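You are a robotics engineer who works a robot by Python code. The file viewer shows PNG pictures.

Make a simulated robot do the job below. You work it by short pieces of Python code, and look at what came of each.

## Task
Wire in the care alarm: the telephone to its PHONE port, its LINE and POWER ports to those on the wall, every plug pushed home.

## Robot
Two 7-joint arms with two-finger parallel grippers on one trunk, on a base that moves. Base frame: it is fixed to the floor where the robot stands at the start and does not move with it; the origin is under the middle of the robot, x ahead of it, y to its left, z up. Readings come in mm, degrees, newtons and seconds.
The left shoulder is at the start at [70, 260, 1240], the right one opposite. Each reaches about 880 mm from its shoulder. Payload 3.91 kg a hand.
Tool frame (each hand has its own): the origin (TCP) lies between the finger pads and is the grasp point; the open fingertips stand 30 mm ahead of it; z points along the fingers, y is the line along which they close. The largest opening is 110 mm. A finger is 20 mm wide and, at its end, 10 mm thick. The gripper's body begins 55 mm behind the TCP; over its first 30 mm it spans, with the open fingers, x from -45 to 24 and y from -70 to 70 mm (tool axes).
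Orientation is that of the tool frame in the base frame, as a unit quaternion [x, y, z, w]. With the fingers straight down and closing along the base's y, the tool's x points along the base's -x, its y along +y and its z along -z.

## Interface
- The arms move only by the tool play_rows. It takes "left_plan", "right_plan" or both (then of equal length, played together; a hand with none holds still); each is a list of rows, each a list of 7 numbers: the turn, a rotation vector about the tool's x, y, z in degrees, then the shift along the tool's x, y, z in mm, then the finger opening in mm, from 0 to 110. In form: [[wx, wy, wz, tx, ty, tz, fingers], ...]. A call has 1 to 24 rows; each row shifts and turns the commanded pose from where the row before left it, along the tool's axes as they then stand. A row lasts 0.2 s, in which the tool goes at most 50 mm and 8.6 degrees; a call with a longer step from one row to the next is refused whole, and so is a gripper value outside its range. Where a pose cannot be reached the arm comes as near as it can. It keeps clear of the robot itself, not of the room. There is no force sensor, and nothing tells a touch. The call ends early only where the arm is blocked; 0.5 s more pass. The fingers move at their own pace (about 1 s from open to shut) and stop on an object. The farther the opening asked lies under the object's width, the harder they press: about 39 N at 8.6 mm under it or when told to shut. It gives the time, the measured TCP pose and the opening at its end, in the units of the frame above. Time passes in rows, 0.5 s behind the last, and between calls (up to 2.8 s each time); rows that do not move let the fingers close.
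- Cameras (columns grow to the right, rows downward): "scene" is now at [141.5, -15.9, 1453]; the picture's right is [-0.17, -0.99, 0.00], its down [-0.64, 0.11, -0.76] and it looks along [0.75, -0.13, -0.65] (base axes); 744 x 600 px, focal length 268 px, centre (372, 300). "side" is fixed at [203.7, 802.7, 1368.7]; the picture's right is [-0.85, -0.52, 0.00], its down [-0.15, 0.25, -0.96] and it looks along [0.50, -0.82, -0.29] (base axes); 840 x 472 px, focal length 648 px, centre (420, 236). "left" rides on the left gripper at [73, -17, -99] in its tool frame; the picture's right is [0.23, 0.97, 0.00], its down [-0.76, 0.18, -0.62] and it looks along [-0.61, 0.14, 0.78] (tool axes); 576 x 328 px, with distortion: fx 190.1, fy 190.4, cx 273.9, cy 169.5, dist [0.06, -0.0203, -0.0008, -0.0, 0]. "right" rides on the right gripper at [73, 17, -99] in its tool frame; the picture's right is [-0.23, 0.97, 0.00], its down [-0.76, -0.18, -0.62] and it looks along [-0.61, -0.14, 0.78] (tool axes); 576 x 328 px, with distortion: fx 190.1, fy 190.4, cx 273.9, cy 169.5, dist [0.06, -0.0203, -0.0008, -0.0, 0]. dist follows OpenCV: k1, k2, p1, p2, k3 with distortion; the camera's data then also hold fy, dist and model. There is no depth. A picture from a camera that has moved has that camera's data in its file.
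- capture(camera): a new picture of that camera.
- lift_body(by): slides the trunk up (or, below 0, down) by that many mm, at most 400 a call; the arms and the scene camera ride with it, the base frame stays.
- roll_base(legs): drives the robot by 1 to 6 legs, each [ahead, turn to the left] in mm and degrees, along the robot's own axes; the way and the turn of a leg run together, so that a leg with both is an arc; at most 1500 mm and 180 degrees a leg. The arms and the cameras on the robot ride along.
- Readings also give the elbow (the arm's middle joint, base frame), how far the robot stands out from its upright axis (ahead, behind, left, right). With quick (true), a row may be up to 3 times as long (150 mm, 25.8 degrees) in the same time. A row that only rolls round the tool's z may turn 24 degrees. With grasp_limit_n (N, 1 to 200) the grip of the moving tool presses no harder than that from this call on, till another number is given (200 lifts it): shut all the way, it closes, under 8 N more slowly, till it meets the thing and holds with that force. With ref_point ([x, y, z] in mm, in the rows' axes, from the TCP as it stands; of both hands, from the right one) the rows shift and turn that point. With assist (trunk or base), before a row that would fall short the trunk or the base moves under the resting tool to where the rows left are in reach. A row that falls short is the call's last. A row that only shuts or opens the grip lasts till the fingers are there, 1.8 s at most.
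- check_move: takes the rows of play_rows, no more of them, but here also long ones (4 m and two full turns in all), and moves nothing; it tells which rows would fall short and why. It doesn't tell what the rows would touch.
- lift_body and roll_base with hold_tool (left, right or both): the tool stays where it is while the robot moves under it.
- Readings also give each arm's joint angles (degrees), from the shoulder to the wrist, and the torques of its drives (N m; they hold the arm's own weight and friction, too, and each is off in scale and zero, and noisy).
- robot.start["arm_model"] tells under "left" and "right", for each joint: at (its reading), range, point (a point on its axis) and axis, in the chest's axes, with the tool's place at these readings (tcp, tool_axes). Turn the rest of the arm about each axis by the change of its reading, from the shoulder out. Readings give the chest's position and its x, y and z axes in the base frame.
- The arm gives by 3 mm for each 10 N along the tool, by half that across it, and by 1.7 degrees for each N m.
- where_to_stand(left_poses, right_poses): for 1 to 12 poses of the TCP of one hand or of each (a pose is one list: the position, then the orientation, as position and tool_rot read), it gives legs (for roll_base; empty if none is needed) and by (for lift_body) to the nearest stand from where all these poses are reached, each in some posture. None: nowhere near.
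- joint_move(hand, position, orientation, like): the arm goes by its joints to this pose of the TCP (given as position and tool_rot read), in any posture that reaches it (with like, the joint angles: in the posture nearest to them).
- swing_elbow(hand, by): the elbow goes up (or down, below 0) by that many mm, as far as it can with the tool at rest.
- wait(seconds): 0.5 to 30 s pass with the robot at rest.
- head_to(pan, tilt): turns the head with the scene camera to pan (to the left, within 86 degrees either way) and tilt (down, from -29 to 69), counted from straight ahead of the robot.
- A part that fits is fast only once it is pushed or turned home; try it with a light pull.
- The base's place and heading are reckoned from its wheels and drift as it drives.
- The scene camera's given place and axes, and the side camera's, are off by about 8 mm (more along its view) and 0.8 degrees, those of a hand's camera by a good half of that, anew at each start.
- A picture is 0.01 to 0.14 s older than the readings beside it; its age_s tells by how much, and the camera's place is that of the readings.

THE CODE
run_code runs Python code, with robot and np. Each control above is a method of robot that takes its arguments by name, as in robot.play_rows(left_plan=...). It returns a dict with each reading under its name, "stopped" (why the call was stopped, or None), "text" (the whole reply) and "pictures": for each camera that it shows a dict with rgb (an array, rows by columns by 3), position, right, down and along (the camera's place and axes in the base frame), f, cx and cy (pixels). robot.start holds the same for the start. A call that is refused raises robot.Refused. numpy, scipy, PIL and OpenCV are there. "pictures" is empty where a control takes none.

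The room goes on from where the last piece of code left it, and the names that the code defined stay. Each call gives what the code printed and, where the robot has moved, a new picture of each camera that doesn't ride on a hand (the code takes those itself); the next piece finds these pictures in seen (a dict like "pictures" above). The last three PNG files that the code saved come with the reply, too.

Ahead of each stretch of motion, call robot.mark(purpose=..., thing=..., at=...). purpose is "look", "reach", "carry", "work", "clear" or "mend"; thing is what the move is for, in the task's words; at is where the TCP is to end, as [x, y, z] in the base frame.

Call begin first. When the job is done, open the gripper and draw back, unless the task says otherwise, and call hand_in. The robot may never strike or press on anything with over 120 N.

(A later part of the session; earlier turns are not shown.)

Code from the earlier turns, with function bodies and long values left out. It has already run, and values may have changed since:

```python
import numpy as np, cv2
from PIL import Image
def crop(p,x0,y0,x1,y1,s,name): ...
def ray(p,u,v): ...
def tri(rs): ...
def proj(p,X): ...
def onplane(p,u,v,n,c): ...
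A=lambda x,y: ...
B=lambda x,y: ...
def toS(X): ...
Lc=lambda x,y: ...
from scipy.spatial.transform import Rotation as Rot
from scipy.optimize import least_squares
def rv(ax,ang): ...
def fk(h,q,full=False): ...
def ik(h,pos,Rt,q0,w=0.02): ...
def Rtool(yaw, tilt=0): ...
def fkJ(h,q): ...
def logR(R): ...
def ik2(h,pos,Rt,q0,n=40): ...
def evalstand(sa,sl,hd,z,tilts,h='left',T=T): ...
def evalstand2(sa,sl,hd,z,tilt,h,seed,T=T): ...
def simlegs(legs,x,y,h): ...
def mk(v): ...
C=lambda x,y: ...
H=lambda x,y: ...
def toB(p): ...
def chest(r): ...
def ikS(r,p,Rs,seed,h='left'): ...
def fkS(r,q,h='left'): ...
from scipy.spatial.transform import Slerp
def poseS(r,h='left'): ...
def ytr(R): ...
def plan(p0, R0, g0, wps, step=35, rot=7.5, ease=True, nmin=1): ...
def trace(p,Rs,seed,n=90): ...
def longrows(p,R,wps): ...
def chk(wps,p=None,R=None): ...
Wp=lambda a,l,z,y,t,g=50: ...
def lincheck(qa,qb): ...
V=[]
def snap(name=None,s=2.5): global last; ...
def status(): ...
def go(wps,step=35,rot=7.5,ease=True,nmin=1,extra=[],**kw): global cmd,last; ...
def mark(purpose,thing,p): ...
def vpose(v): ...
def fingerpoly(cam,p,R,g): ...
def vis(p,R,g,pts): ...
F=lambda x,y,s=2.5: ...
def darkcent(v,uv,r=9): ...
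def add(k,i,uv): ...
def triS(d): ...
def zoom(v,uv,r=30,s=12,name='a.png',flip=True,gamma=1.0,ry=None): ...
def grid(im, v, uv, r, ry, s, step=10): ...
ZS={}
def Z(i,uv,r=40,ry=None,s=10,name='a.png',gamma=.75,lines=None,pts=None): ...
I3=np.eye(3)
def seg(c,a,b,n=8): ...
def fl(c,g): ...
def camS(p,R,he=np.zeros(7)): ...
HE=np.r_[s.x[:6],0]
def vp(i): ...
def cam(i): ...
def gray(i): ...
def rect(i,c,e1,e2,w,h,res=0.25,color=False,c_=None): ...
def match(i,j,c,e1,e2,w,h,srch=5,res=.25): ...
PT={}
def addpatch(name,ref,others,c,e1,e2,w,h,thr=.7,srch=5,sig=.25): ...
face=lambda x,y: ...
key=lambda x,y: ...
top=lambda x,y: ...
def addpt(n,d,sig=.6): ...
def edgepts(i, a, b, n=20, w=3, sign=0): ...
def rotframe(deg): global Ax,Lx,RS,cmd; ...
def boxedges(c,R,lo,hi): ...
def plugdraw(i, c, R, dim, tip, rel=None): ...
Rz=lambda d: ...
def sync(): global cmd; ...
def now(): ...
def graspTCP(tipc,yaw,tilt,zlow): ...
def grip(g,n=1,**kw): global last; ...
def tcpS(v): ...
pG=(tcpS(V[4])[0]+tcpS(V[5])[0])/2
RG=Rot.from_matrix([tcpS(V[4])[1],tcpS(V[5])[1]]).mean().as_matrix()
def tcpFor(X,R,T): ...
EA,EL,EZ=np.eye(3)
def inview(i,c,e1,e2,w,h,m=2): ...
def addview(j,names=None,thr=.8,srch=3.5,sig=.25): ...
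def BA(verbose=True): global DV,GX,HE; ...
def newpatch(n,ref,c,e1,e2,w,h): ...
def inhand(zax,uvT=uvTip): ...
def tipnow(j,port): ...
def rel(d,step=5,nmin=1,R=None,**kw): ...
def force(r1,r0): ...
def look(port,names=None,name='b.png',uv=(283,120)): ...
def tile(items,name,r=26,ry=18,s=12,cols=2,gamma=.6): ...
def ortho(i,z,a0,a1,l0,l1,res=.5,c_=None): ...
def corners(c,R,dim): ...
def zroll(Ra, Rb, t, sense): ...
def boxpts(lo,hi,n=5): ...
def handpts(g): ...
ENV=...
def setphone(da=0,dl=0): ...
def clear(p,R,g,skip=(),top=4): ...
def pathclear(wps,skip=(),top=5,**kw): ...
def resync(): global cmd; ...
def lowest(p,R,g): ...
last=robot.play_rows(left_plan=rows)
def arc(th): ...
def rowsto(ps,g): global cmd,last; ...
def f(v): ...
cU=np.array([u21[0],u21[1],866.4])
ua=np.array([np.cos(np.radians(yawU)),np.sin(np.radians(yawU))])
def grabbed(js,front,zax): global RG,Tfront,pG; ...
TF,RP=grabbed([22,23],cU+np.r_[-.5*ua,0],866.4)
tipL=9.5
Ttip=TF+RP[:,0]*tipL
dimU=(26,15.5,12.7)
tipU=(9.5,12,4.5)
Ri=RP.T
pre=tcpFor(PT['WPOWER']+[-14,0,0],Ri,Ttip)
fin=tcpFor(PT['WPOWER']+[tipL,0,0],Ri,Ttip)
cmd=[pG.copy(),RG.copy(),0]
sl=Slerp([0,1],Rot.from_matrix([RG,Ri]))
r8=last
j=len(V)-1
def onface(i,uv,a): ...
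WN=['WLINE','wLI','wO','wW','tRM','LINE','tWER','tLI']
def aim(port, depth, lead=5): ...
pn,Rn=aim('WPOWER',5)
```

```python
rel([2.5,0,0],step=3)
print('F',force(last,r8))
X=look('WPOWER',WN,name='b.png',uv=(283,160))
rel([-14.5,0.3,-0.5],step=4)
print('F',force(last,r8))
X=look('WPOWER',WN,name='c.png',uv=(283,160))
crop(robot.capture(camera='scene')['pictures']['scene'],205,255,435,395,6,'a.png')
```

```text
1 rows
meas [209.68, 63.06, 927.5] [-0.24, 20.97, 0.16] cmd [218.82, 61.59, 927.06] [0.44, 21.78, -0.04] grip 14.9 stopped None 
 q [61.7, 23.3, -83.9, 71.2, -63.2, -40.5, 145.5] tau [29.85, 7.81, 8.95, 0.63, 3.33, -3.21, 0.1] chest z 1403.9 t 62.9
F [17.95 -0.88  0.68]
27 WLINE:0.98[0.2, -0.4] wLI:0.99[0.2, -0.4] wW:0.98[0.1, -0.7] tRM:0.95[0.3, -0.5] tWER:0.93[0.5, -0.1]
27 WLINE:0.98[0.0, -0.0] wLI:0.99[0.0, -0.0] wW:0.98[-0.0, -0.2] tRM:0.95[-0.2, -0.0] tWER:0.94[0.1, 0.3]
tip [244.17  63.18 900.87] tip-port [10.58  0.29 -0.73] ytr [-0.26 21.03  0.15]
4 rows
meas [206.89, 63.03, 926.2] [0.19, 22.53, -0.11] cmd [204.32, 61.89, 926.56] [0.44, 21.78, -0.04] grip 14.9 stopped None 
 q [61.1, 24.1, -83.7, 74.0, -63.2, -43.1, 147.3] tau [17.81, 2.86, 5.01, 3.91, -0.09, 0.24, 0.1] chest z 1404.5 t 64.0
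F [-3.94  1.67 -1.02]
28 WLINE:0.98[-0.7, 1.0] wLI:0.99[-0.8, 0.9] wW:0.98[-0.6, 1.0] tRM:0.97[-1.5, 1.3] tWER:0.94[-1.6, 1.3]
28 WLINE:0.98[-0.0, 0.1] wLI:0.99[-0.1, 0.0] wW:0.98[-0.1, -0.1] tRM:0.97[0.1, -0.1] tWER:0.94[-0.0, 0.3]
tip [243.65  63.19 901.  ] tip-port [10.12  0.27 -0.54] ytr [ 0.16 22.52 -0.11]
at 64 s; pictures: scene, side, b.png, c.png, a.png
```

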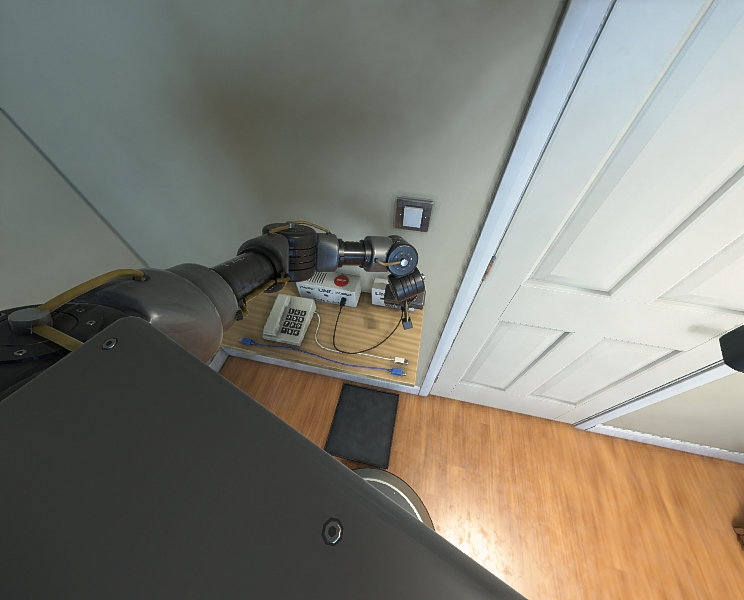

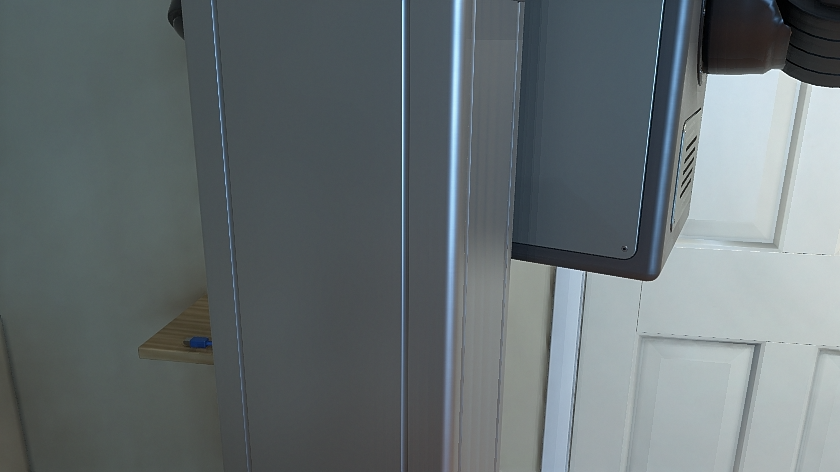

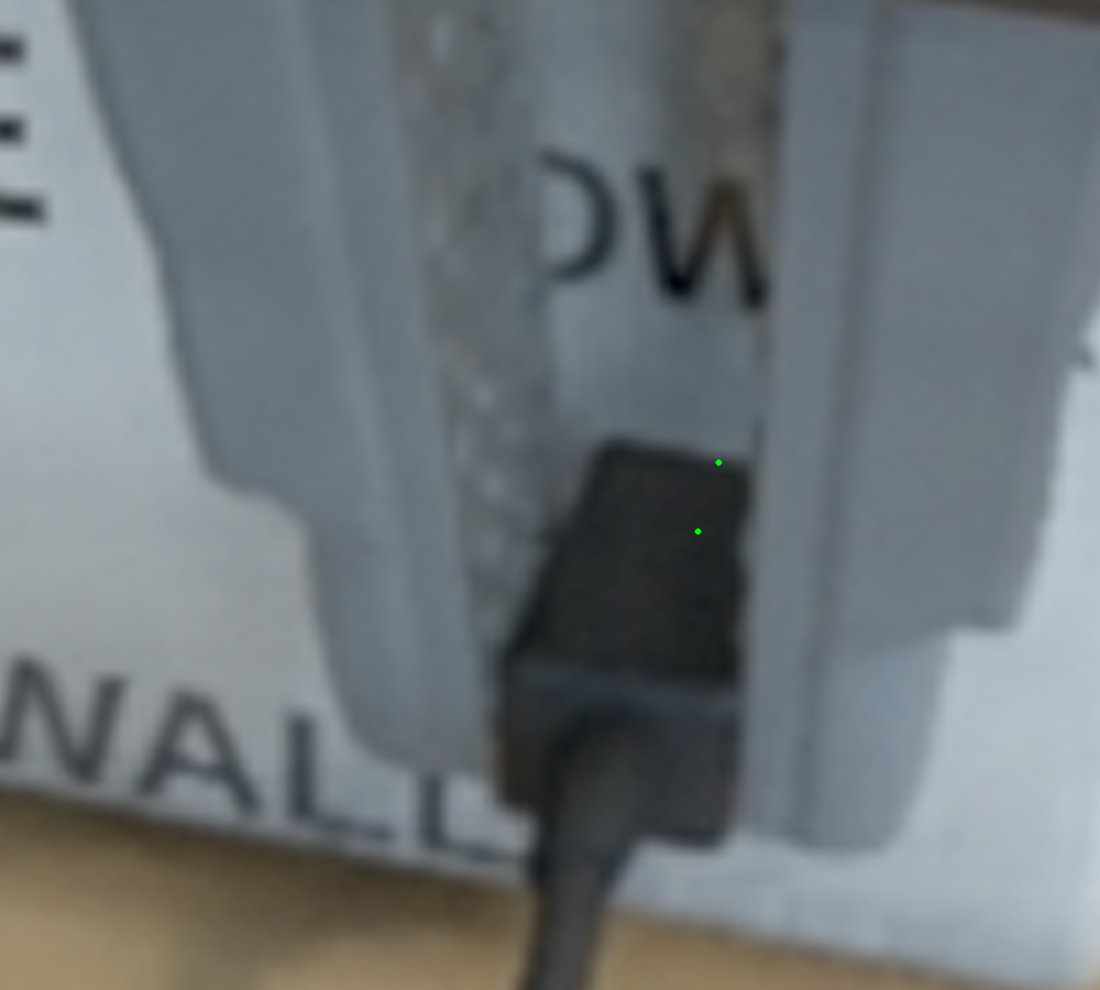

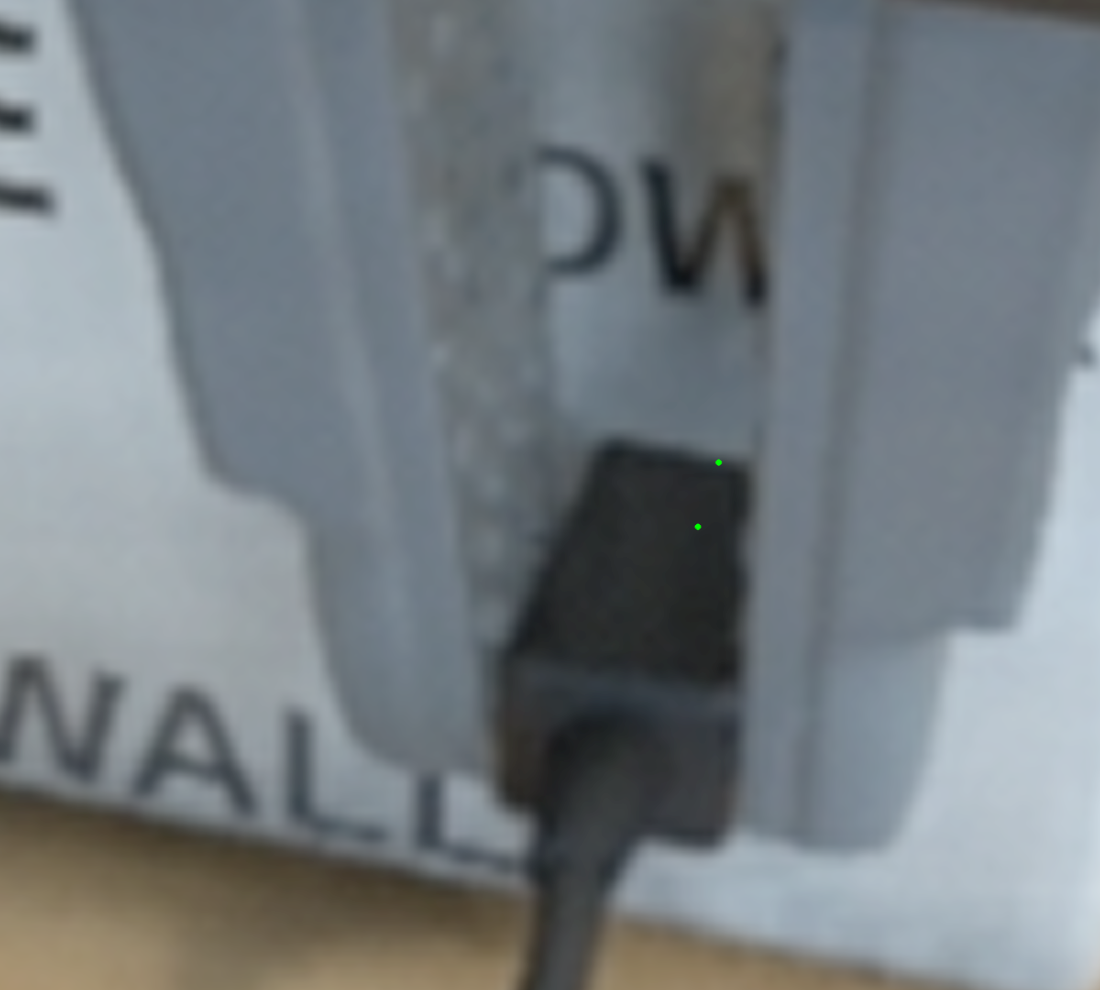

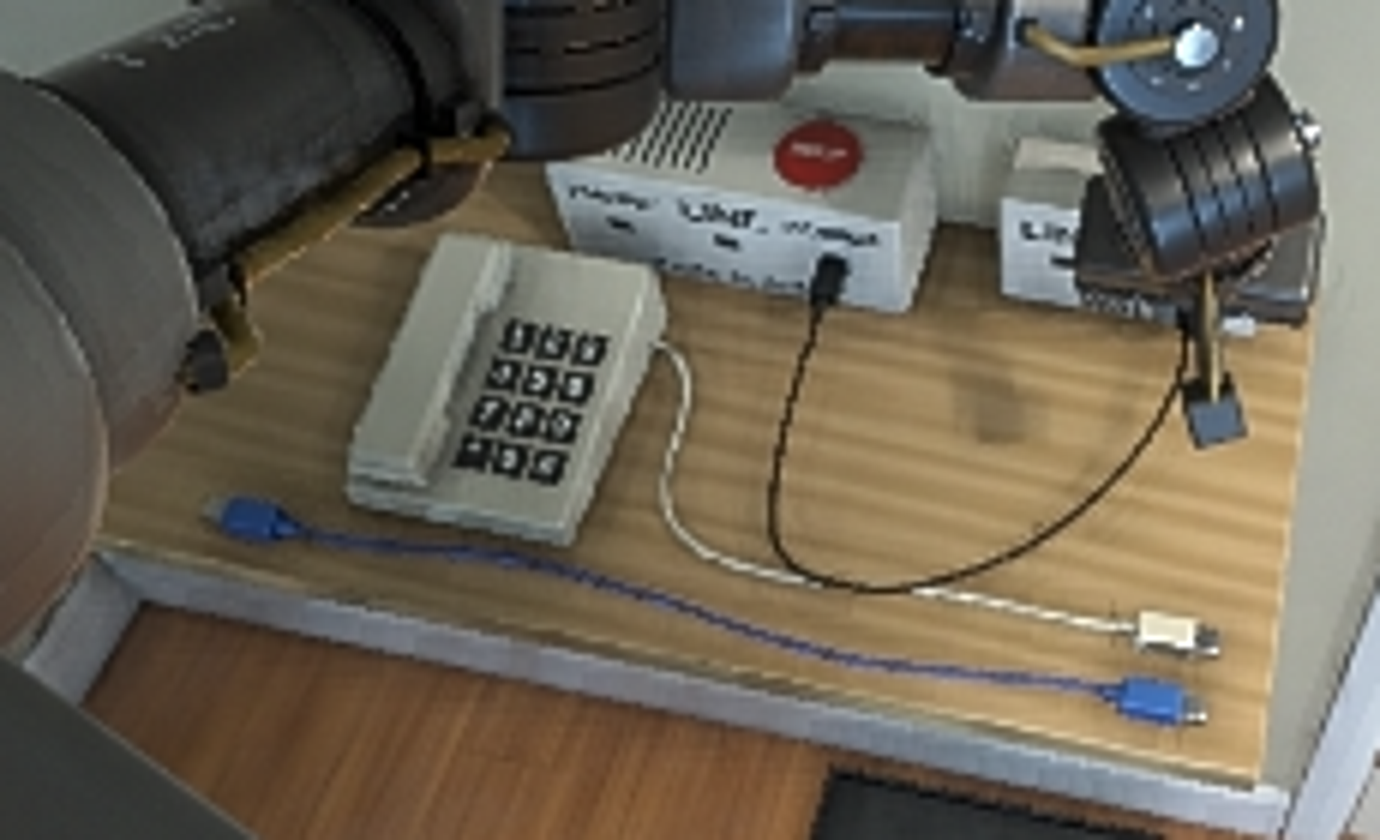

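```python
ENV['plugW']=([197,55,895],[233,71,909])
bR=onplane(cam(6),*F(512,243),EZ,874);wR=onplane(cam(6),*F(492,284),EZ,874);print(bR,wR)
mark('clear',"power lead's plug in the wall's POWER port",cmd[0]+[-12,0,40])
go([(cmd[0]+[3,0,0],cmd[1],30)],step=4,extra=[[0,0,0,0,0,0,30]])
resy=vp(len(V)-1)
pg,Rg=graspTCP([15,49],-90,22,861.2);hov=pg-42*Rg[:,2]
R0=cmd[1];p0=cmd[0].copy();sl=Slerp([0,1],Rot.from_matrix([R0,Rg]))
w=[(p0+[-16,0,38],sl(.04).as_matrix(),30),([105,70,965],sl(.6).as_matrix(),38),(hov,Rg,44)]
print(pathclear(w));rows=plan(*cmd,w,step=28,rot=8);print(len(rows),robot.check_move(left_plan=rows)['text'])
mark('reach',"line cord's plug for the wall",pg)
go(w,step=28,rot=8)
snap('a.png');now();j=len(V)-1
Z(j,(300,125),65,45,10,'b.png',gamma=.8)
crop(robot.capture(camera='scene')['pictures']['scene'],205,255,435,395,6,'c.png')
```

```text
[ 15.53  54.4  874.  ] [ 48.14  51.28 874.  ]
2 rows
meas [207.25, 64.28, 926.6] [0.13, 21.91, -0.24] cmd [207.32, 61.89, 926.56] [0.44, 21.78, -0.04] grip 30.1 stopped None 
 q [61.1, 24.1, -83.6, 73.5, -63.1, -42.4, 146.8] tau [20.88, 2.55, 5.79, 3.42, 0.66, -0.14, 0.13] chest z 1404.1 t 64.6
[(5.8, ('f+1', 'plugW')), (8.1, ('f-1', 'plugW')), (8.9, ('f+1', 'wbox')), (9.2, ('f-1', 'wbox')), (40.1, ('f+1', 'shelf'))]
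14 every row is in reach
14 rows
meas [15.97, 76.95, 931.9] [-90.3, 21.93, 0.21] cmd [15.0, 75.97, 931.7] [-90.0, 22.0, 0.0] grip 43.8 stopped None 
 q [58.2, 41.2, -93.9, 109.4, -48.9, -25.9, 71.3] tau [15.43, 5.12, 6.4, 4.08, 0.96, 0.19, 0.07] chest z 1405.1 t 67.9
view 29 pose [ 15.34  77.07 931.94] [-90.32  21.87   0.2 ] grip 43.8
at 68 s; pictures: scene, side, a.png, b.png, c.png
```

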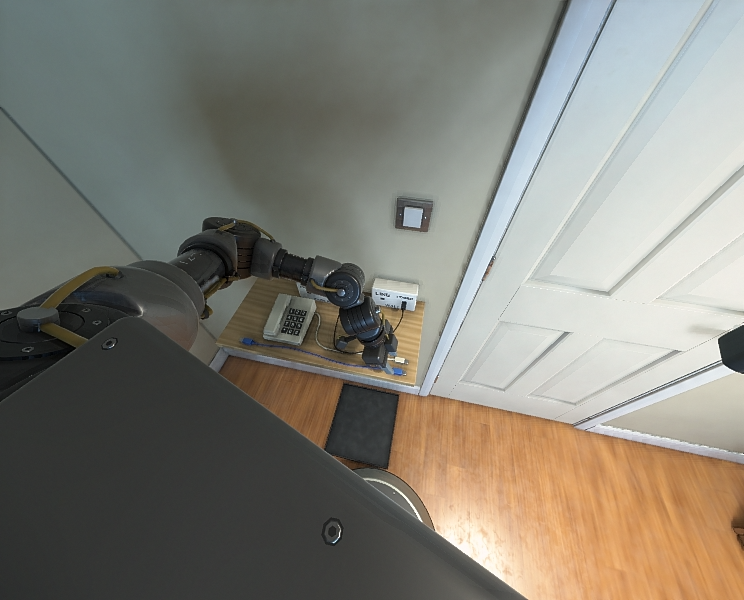

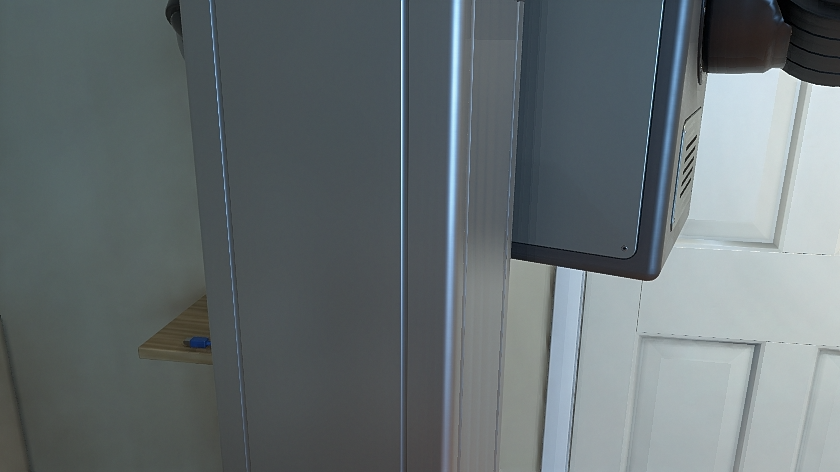

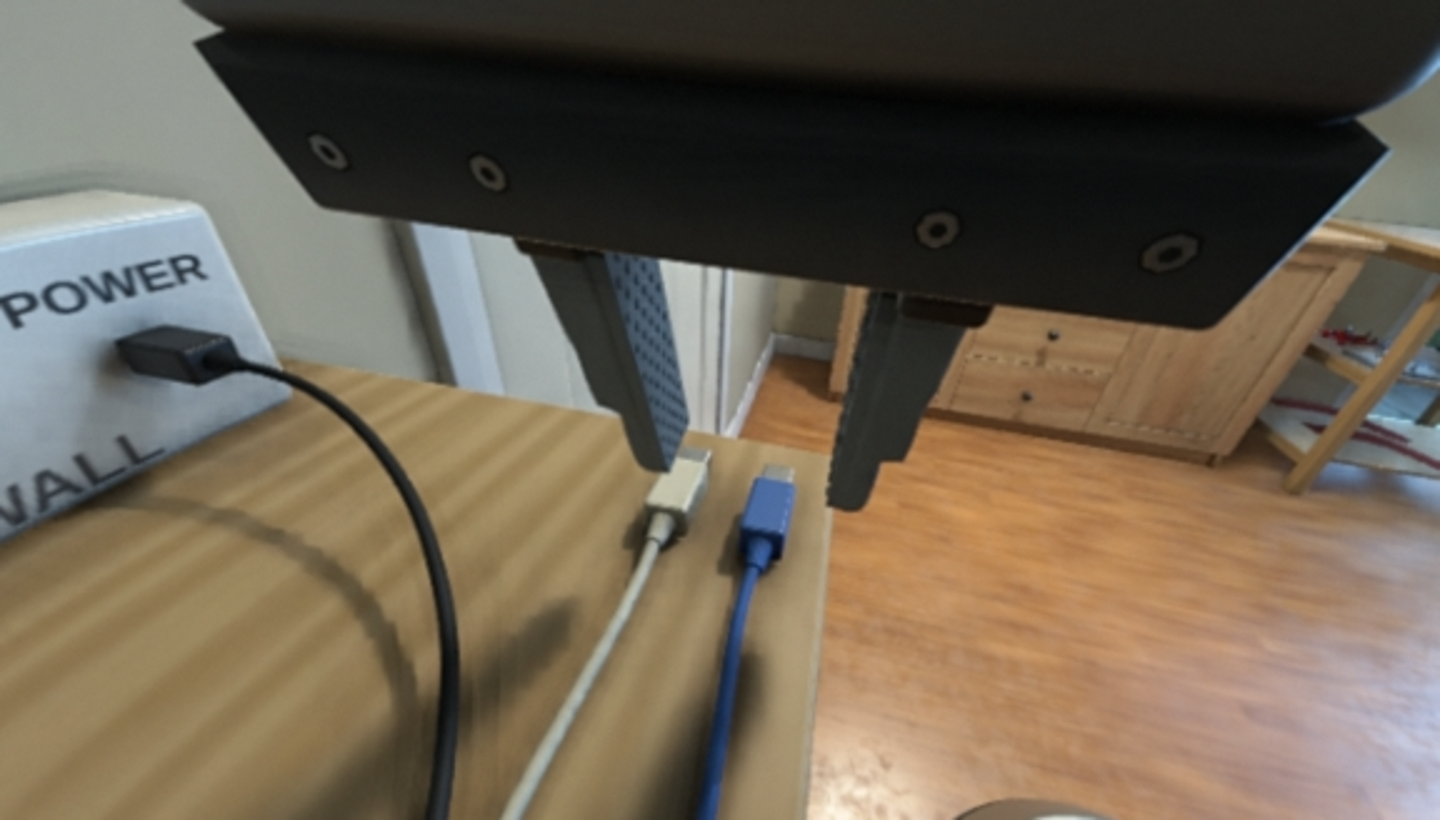

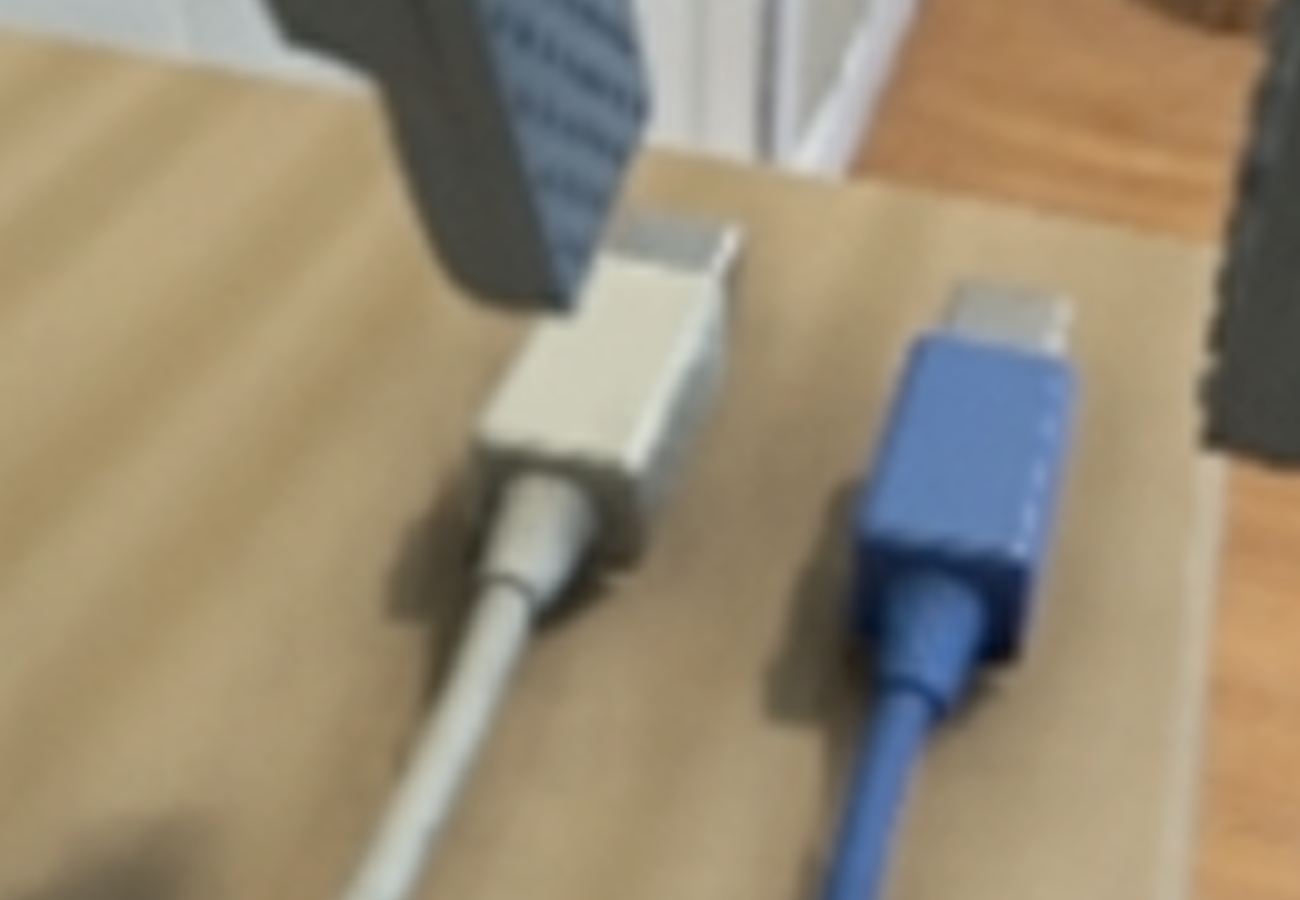

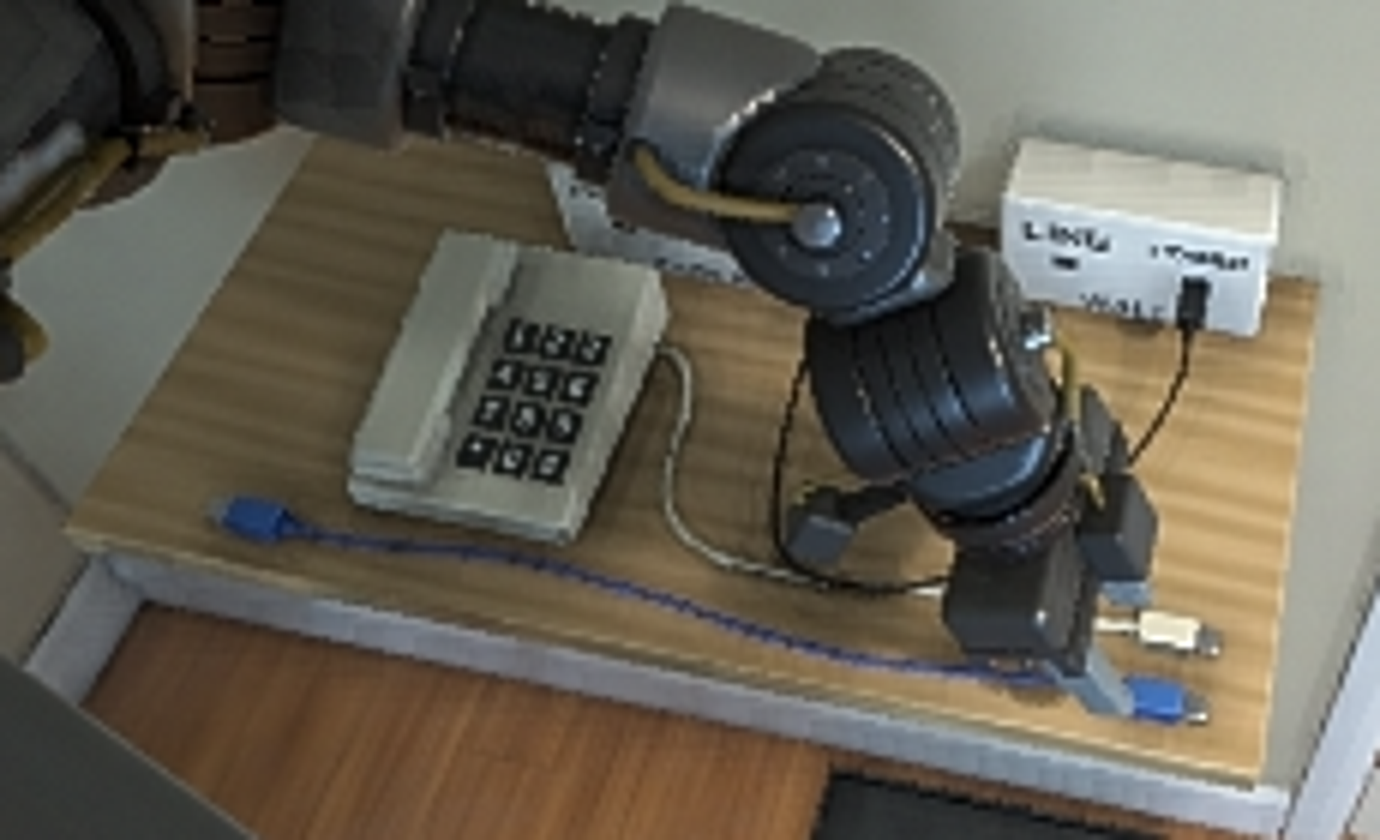

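```python
zb_=ZS['b'];j=len(V)-1
addview(j,['tWPO','wO','wW']);BA(False)
def fitplug(j,PP,x0,dim=None,prior=(26,15,13),z0=860):
    def f(v):
        d=v[3:6] if dim is None else dim
        cf=corners(np.array([v[0],v[1],z0+d[2]/2+.2]),Rz(v[2]),d)
        return np.r_[np.concatenate([proj(cam(j),cf(*k))[0]-uv for k,uv in PP])/.4,(v[3:6]-prior)/2]
    s=least_squares(f,list(x0)+list(prior));print(s.x,round(s.cost,2));return s.x
PB=[((0,1,1),zb_(920,333)),((0,-1,1),zb_(1077,362)),((-1,1,1),zb_(857,530)),((-1,-1,1),zb_(1036,563)),((-1,-1,-1),zb_(1018,663)),((-1,1,-1),zb_(856,630))]
PW=[((0,-1,1),zb_(722,277)),((-1,1,1),zb_(472,440)),((-1,-1,1),zb_(641,472)),((-1,-1,-1),zb_(638,568)),((0,-1,-1),zb_(722,365))]
b=fitplug(j,PB,[15,36,-90]);w_=fitplug(j,PW,[48,36,-90])
cB=np.array([b[0],b[1],866.5]);cW=np.array([w_[0],w_[1],866.5])
dimR=(26,15,13);tipR=(13,12,8)
Z(j,(300,125),65,45,10,'b.png',gamma=.8,lines=plugdraw(j,cB,Rz(b[2]),dimR,tipR)+plugdraw(j,cW,Rz(w_[2]),dimR,tipR))
Z(3,F(1300,440),35,35,14,'c.png',lines=plugdraw(3,np.array([14,523,866.5]),Rz(91),dimR,tipR))
```

```text
29 wO:0.98[0.9, -0.1]
[ 10.88  35.22 -89.88  26.08  14.92  11.98] 1.96
[ 46.56  32.31 -88.55  27.59  15.18  11.55] 0.88
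at 68 s; pictures: b.png, c.png
```

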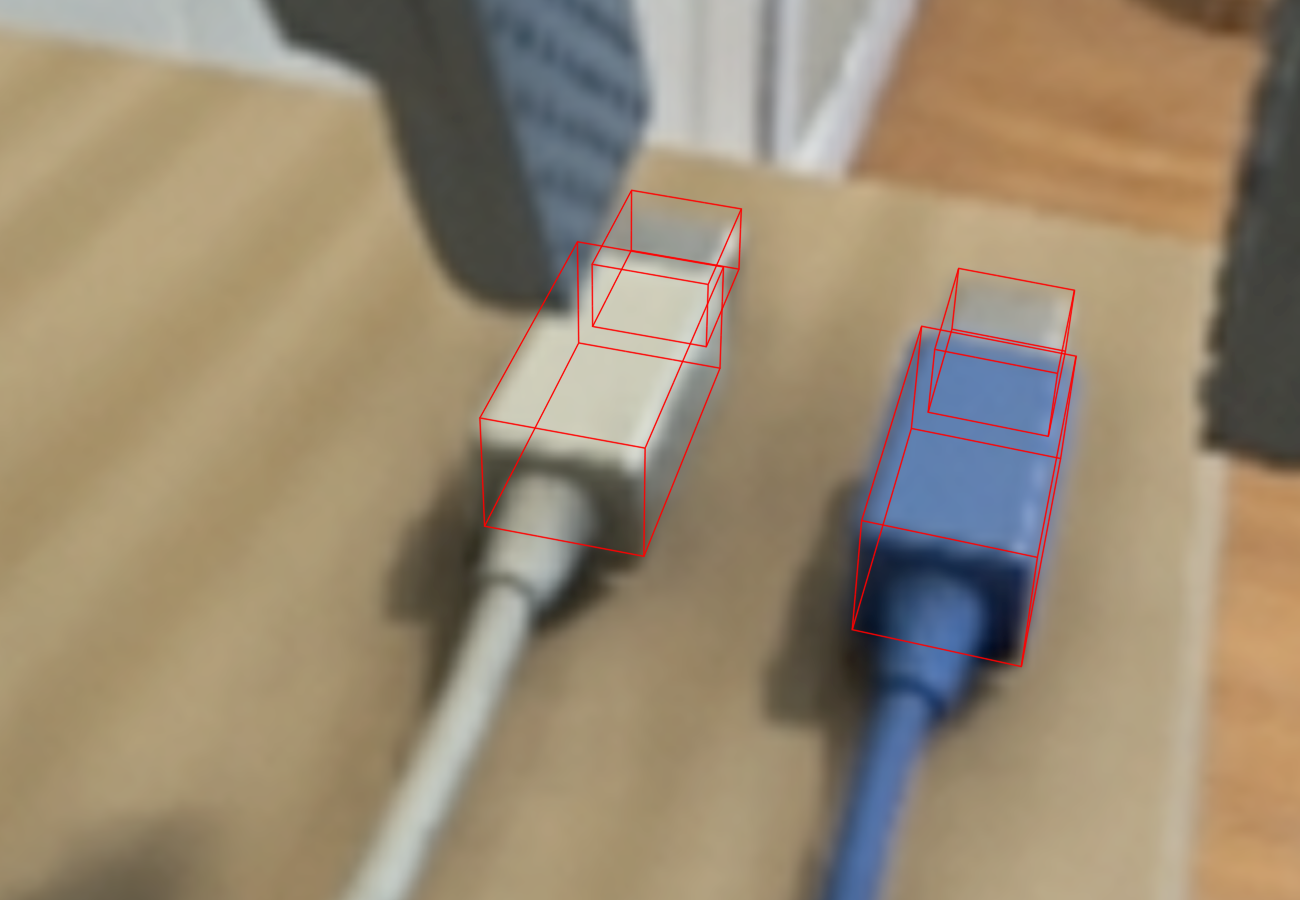

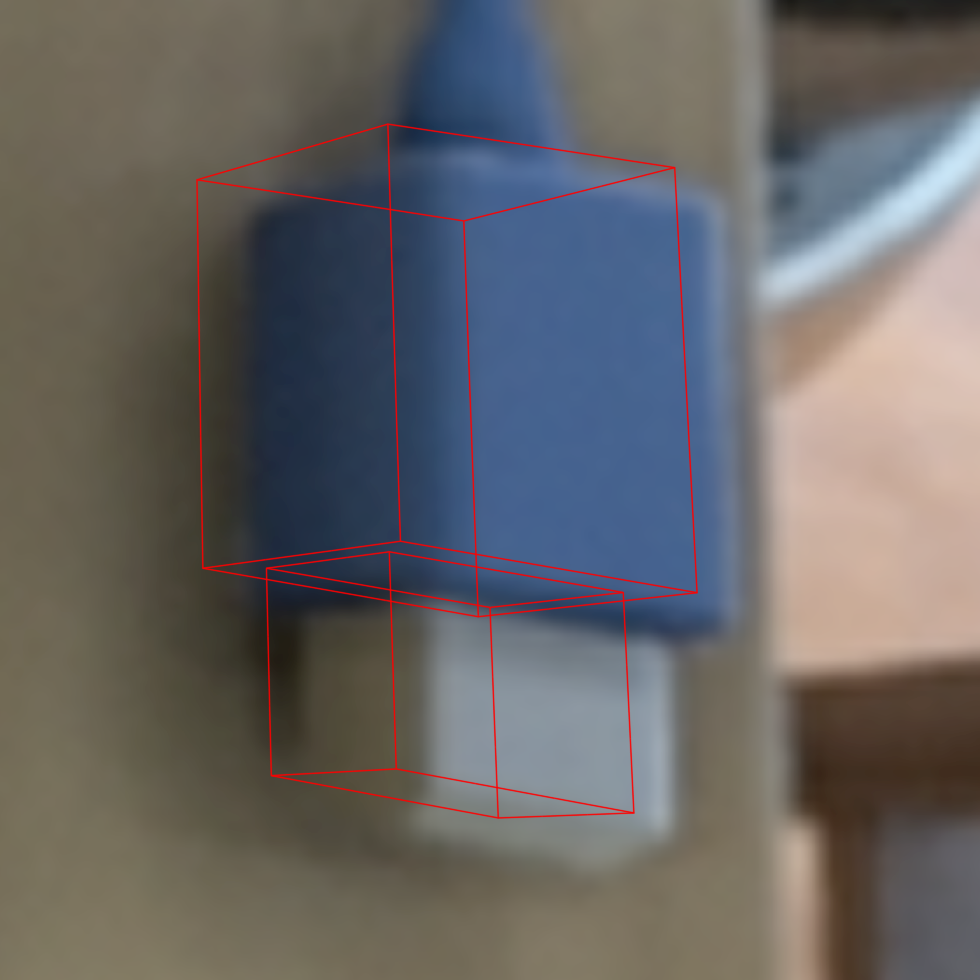

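```python
resync()
yawB=-90.
pg,Rg=graspTCP(cB[:2]+[0,15.0],yawB,22,861.6);print(pg)
go([(pg-16*Rg[:,2],Rg,26),(pg,Rg,25)],step=12)
snap();now();j=len(V)-1;addview(j,['tWPO','wO','wW']);BA(False)
print(vp(j)[0]-pg)
Z(j,(290,140),55,45,11,'b.png',gamma=.8,lines=plugdraw(j,cB,Rz(yawB),dimR,(11,12,8)))
```

```text
[ 10.88  61.46 893.16]
5 rows
meas [10.78, 62.99, 892.5] [-89.81, 22.31, 0.17] cmd [10.88, 61.46, 893.16] [-90.0, 22.0, 0.0] grip 25.8 stopped None 
 q [53.7, 37.9, -94.4, 103.1, -43.8, -26.9, 66.2] tau [14.98, 5.35, 5.32, 5.32, 1.23, 0.25, 0.0] chest z 1405.1 t 69.4
view 30 pose [ 10.1   63.08 892.87] [-89.78  22.33   0.12] grip 25.8
30
[-0.78  1.62 -0.3 ]
at 69 s; pictures: scene, side, b.png
```

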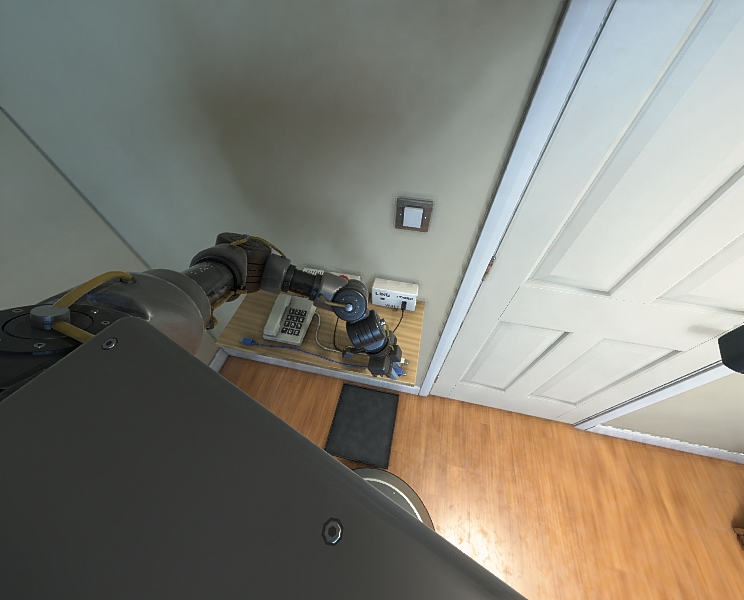

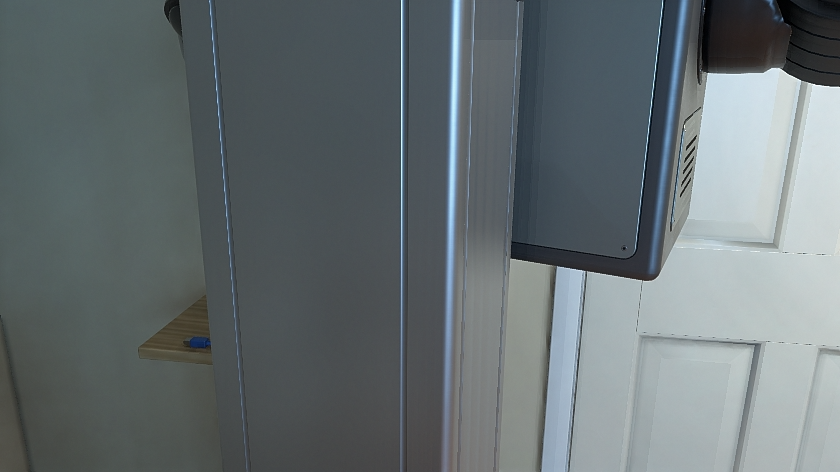

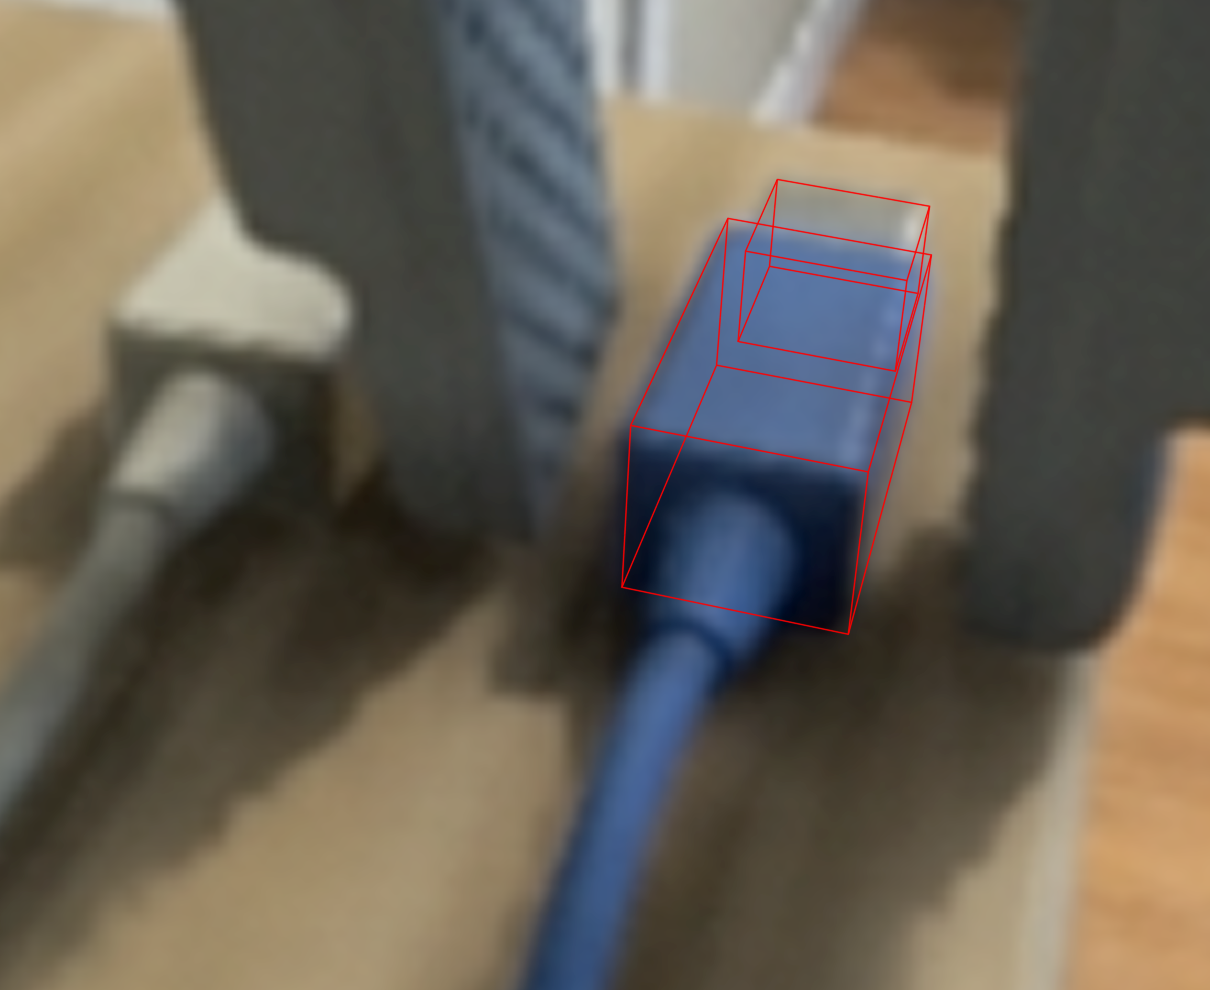

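```python
grip(0)
snap();now();j=len(V)-1
TF,RP=grabbed([j-1,j],cB+[0,0.2,0],866.5)
tipL=11.5;Ttip=TF+RP[:,0]*tipL;Ttail=TF-RP[:,0]*37;print(pG,ytr(RG),TF,Ttip)
Z(j,(283,140),50,45,11,'b.png',gamma=.8,lines=plugdraw(camS(np.zeros(3),I3,HE),TF,RP,dimR,(tipL,12,8)))
Ri=RP.T
def bytail(a,l,z,yaw): R=Rz(yaw)@RP.T;return (tcpFor([a,l,z],R,Ttail),R,0)
pre=tcpFor(PT['WLINE']+[-14,0,0],Ri,Ttip);fin=tcpFor(PT['WLINE']+[tipL,0,0],Ri,Ttip);print(pre,clear(fin,Ri,30,top=6))
cmd=[pG.copy(),RG.copy(),0]
w=[bytail(12,74,890,-89),bytail(55,82,920,-72),bytail(112,101,926,-42),bytail(155,127,915,-12),(pre,Ri,0)]
print(pathclear(w,gmin=15,top=6));rows=plan(*cmd,w,step=18,rot=7);print(len(rows),robot.check_move(left_plan=rows)['text'])
mark('carry',"line cord's plug to the wall's LINE port",fin)
go(w,step=18,rot=7)
r8=last
WN=['WLINE','wLI','wO','wW','tRM','tALA','LINE','tWER','tLI','tWPO','tONE']
X=look('WLINE',WN,name='c.png',uv=(283,160))
crop(robot.capture(camera='scene')['pictures']['scene'],205,255,435,395,6,'a.png')
```

```text
meas [11.0, 63.01, 892.1] [-89.82, 22.07, 0.21] cmd [10.88, 61.46, 893.16] [-90.0, 22.0, 0.0] grip 14.6 stopped None 
 q [53.7, 37.9, -94.4, 103.0, -43.7, -26.8, 66.1] tau [15.41, 5.24, 5.97, 5.42, 0.99, 0.18, 0.05] chest z 1405.1 t 70.1
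view 31 pose [ 10.32  63.07 892.51] [-89.78  22.21   0.15] grip 14.6
lateral before centring 0.5025140747596328
[ 10.21  63.07 892.69] [-89.78  22.27   0.14] [-15.67   0.    34.72] [-26.31  -0.    39.07]
[180.48 135.04 928.19] [(7.0, 'f+1', 'wbox'), (7.0, 'f-1', 'wbox'), (32.8, 'f-1', 'plugW'), (36.6, 'f-1', 'shelf'), (36.7, 'f+1', 'shelf'), (52.7, 'box', 'wbox')]
[(12.1, ('f-1', 'shelf')), (12.2, ('f+1', 'shelf')), (32.5, ('f+1', 'wbox')), (32.5, ('f-1', 'wbox')), (37.4, ('f-1', 'plugW')), (51.1, ('f+1', 'plugW'))]
16 every row is in reach
16 rows
meas [181.47, 132.66, 928.1] [0.17, 22.11, 0.3] cmd [180.48, 135.04, 928.19] [0.0, 22.27, 0.14] grip 14.6 stopped None 
 q [57.6, 34.8, -81.5, 87.4, -65.4, -45.4, 149.5] tau [18.64, 5.21, 6.47, 4.69, 0.67, -0.24, 0.09] chest z 1404.2 t 73.7
32 wO:0.97[0.4, -0.4] tRM:0.46[0.4, -0.2] X tALA:0.00 X LINE:0.99[0.0, 0.1] tWER:0.95[0.2, 0.2] tLI:0.98[-0.3, 0.0] tWPO:0.85[0.4, -0.5] tONE:0.95[-0.3, 0.1]
32 wO:0.97[0.1, -0.1] tRM:0.46[0.3, -0.2] X tALA:0.00 X LINE:0.99[0.1, 0.1] tWER:0.95[0.1, 0.3] tLI:0.98[-0.1, 0.1] tWPO:0.85[0.1, -0.1] tONE:0.95[-0.0, 0.1]
tip [220.1  133.86 902.09] tip-port [-13.54  -1.21   0.14] ytr [ 0.15 22.1   0.28]
at 74 s; pictures: scene, side, b.png, c.png, a.png
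```

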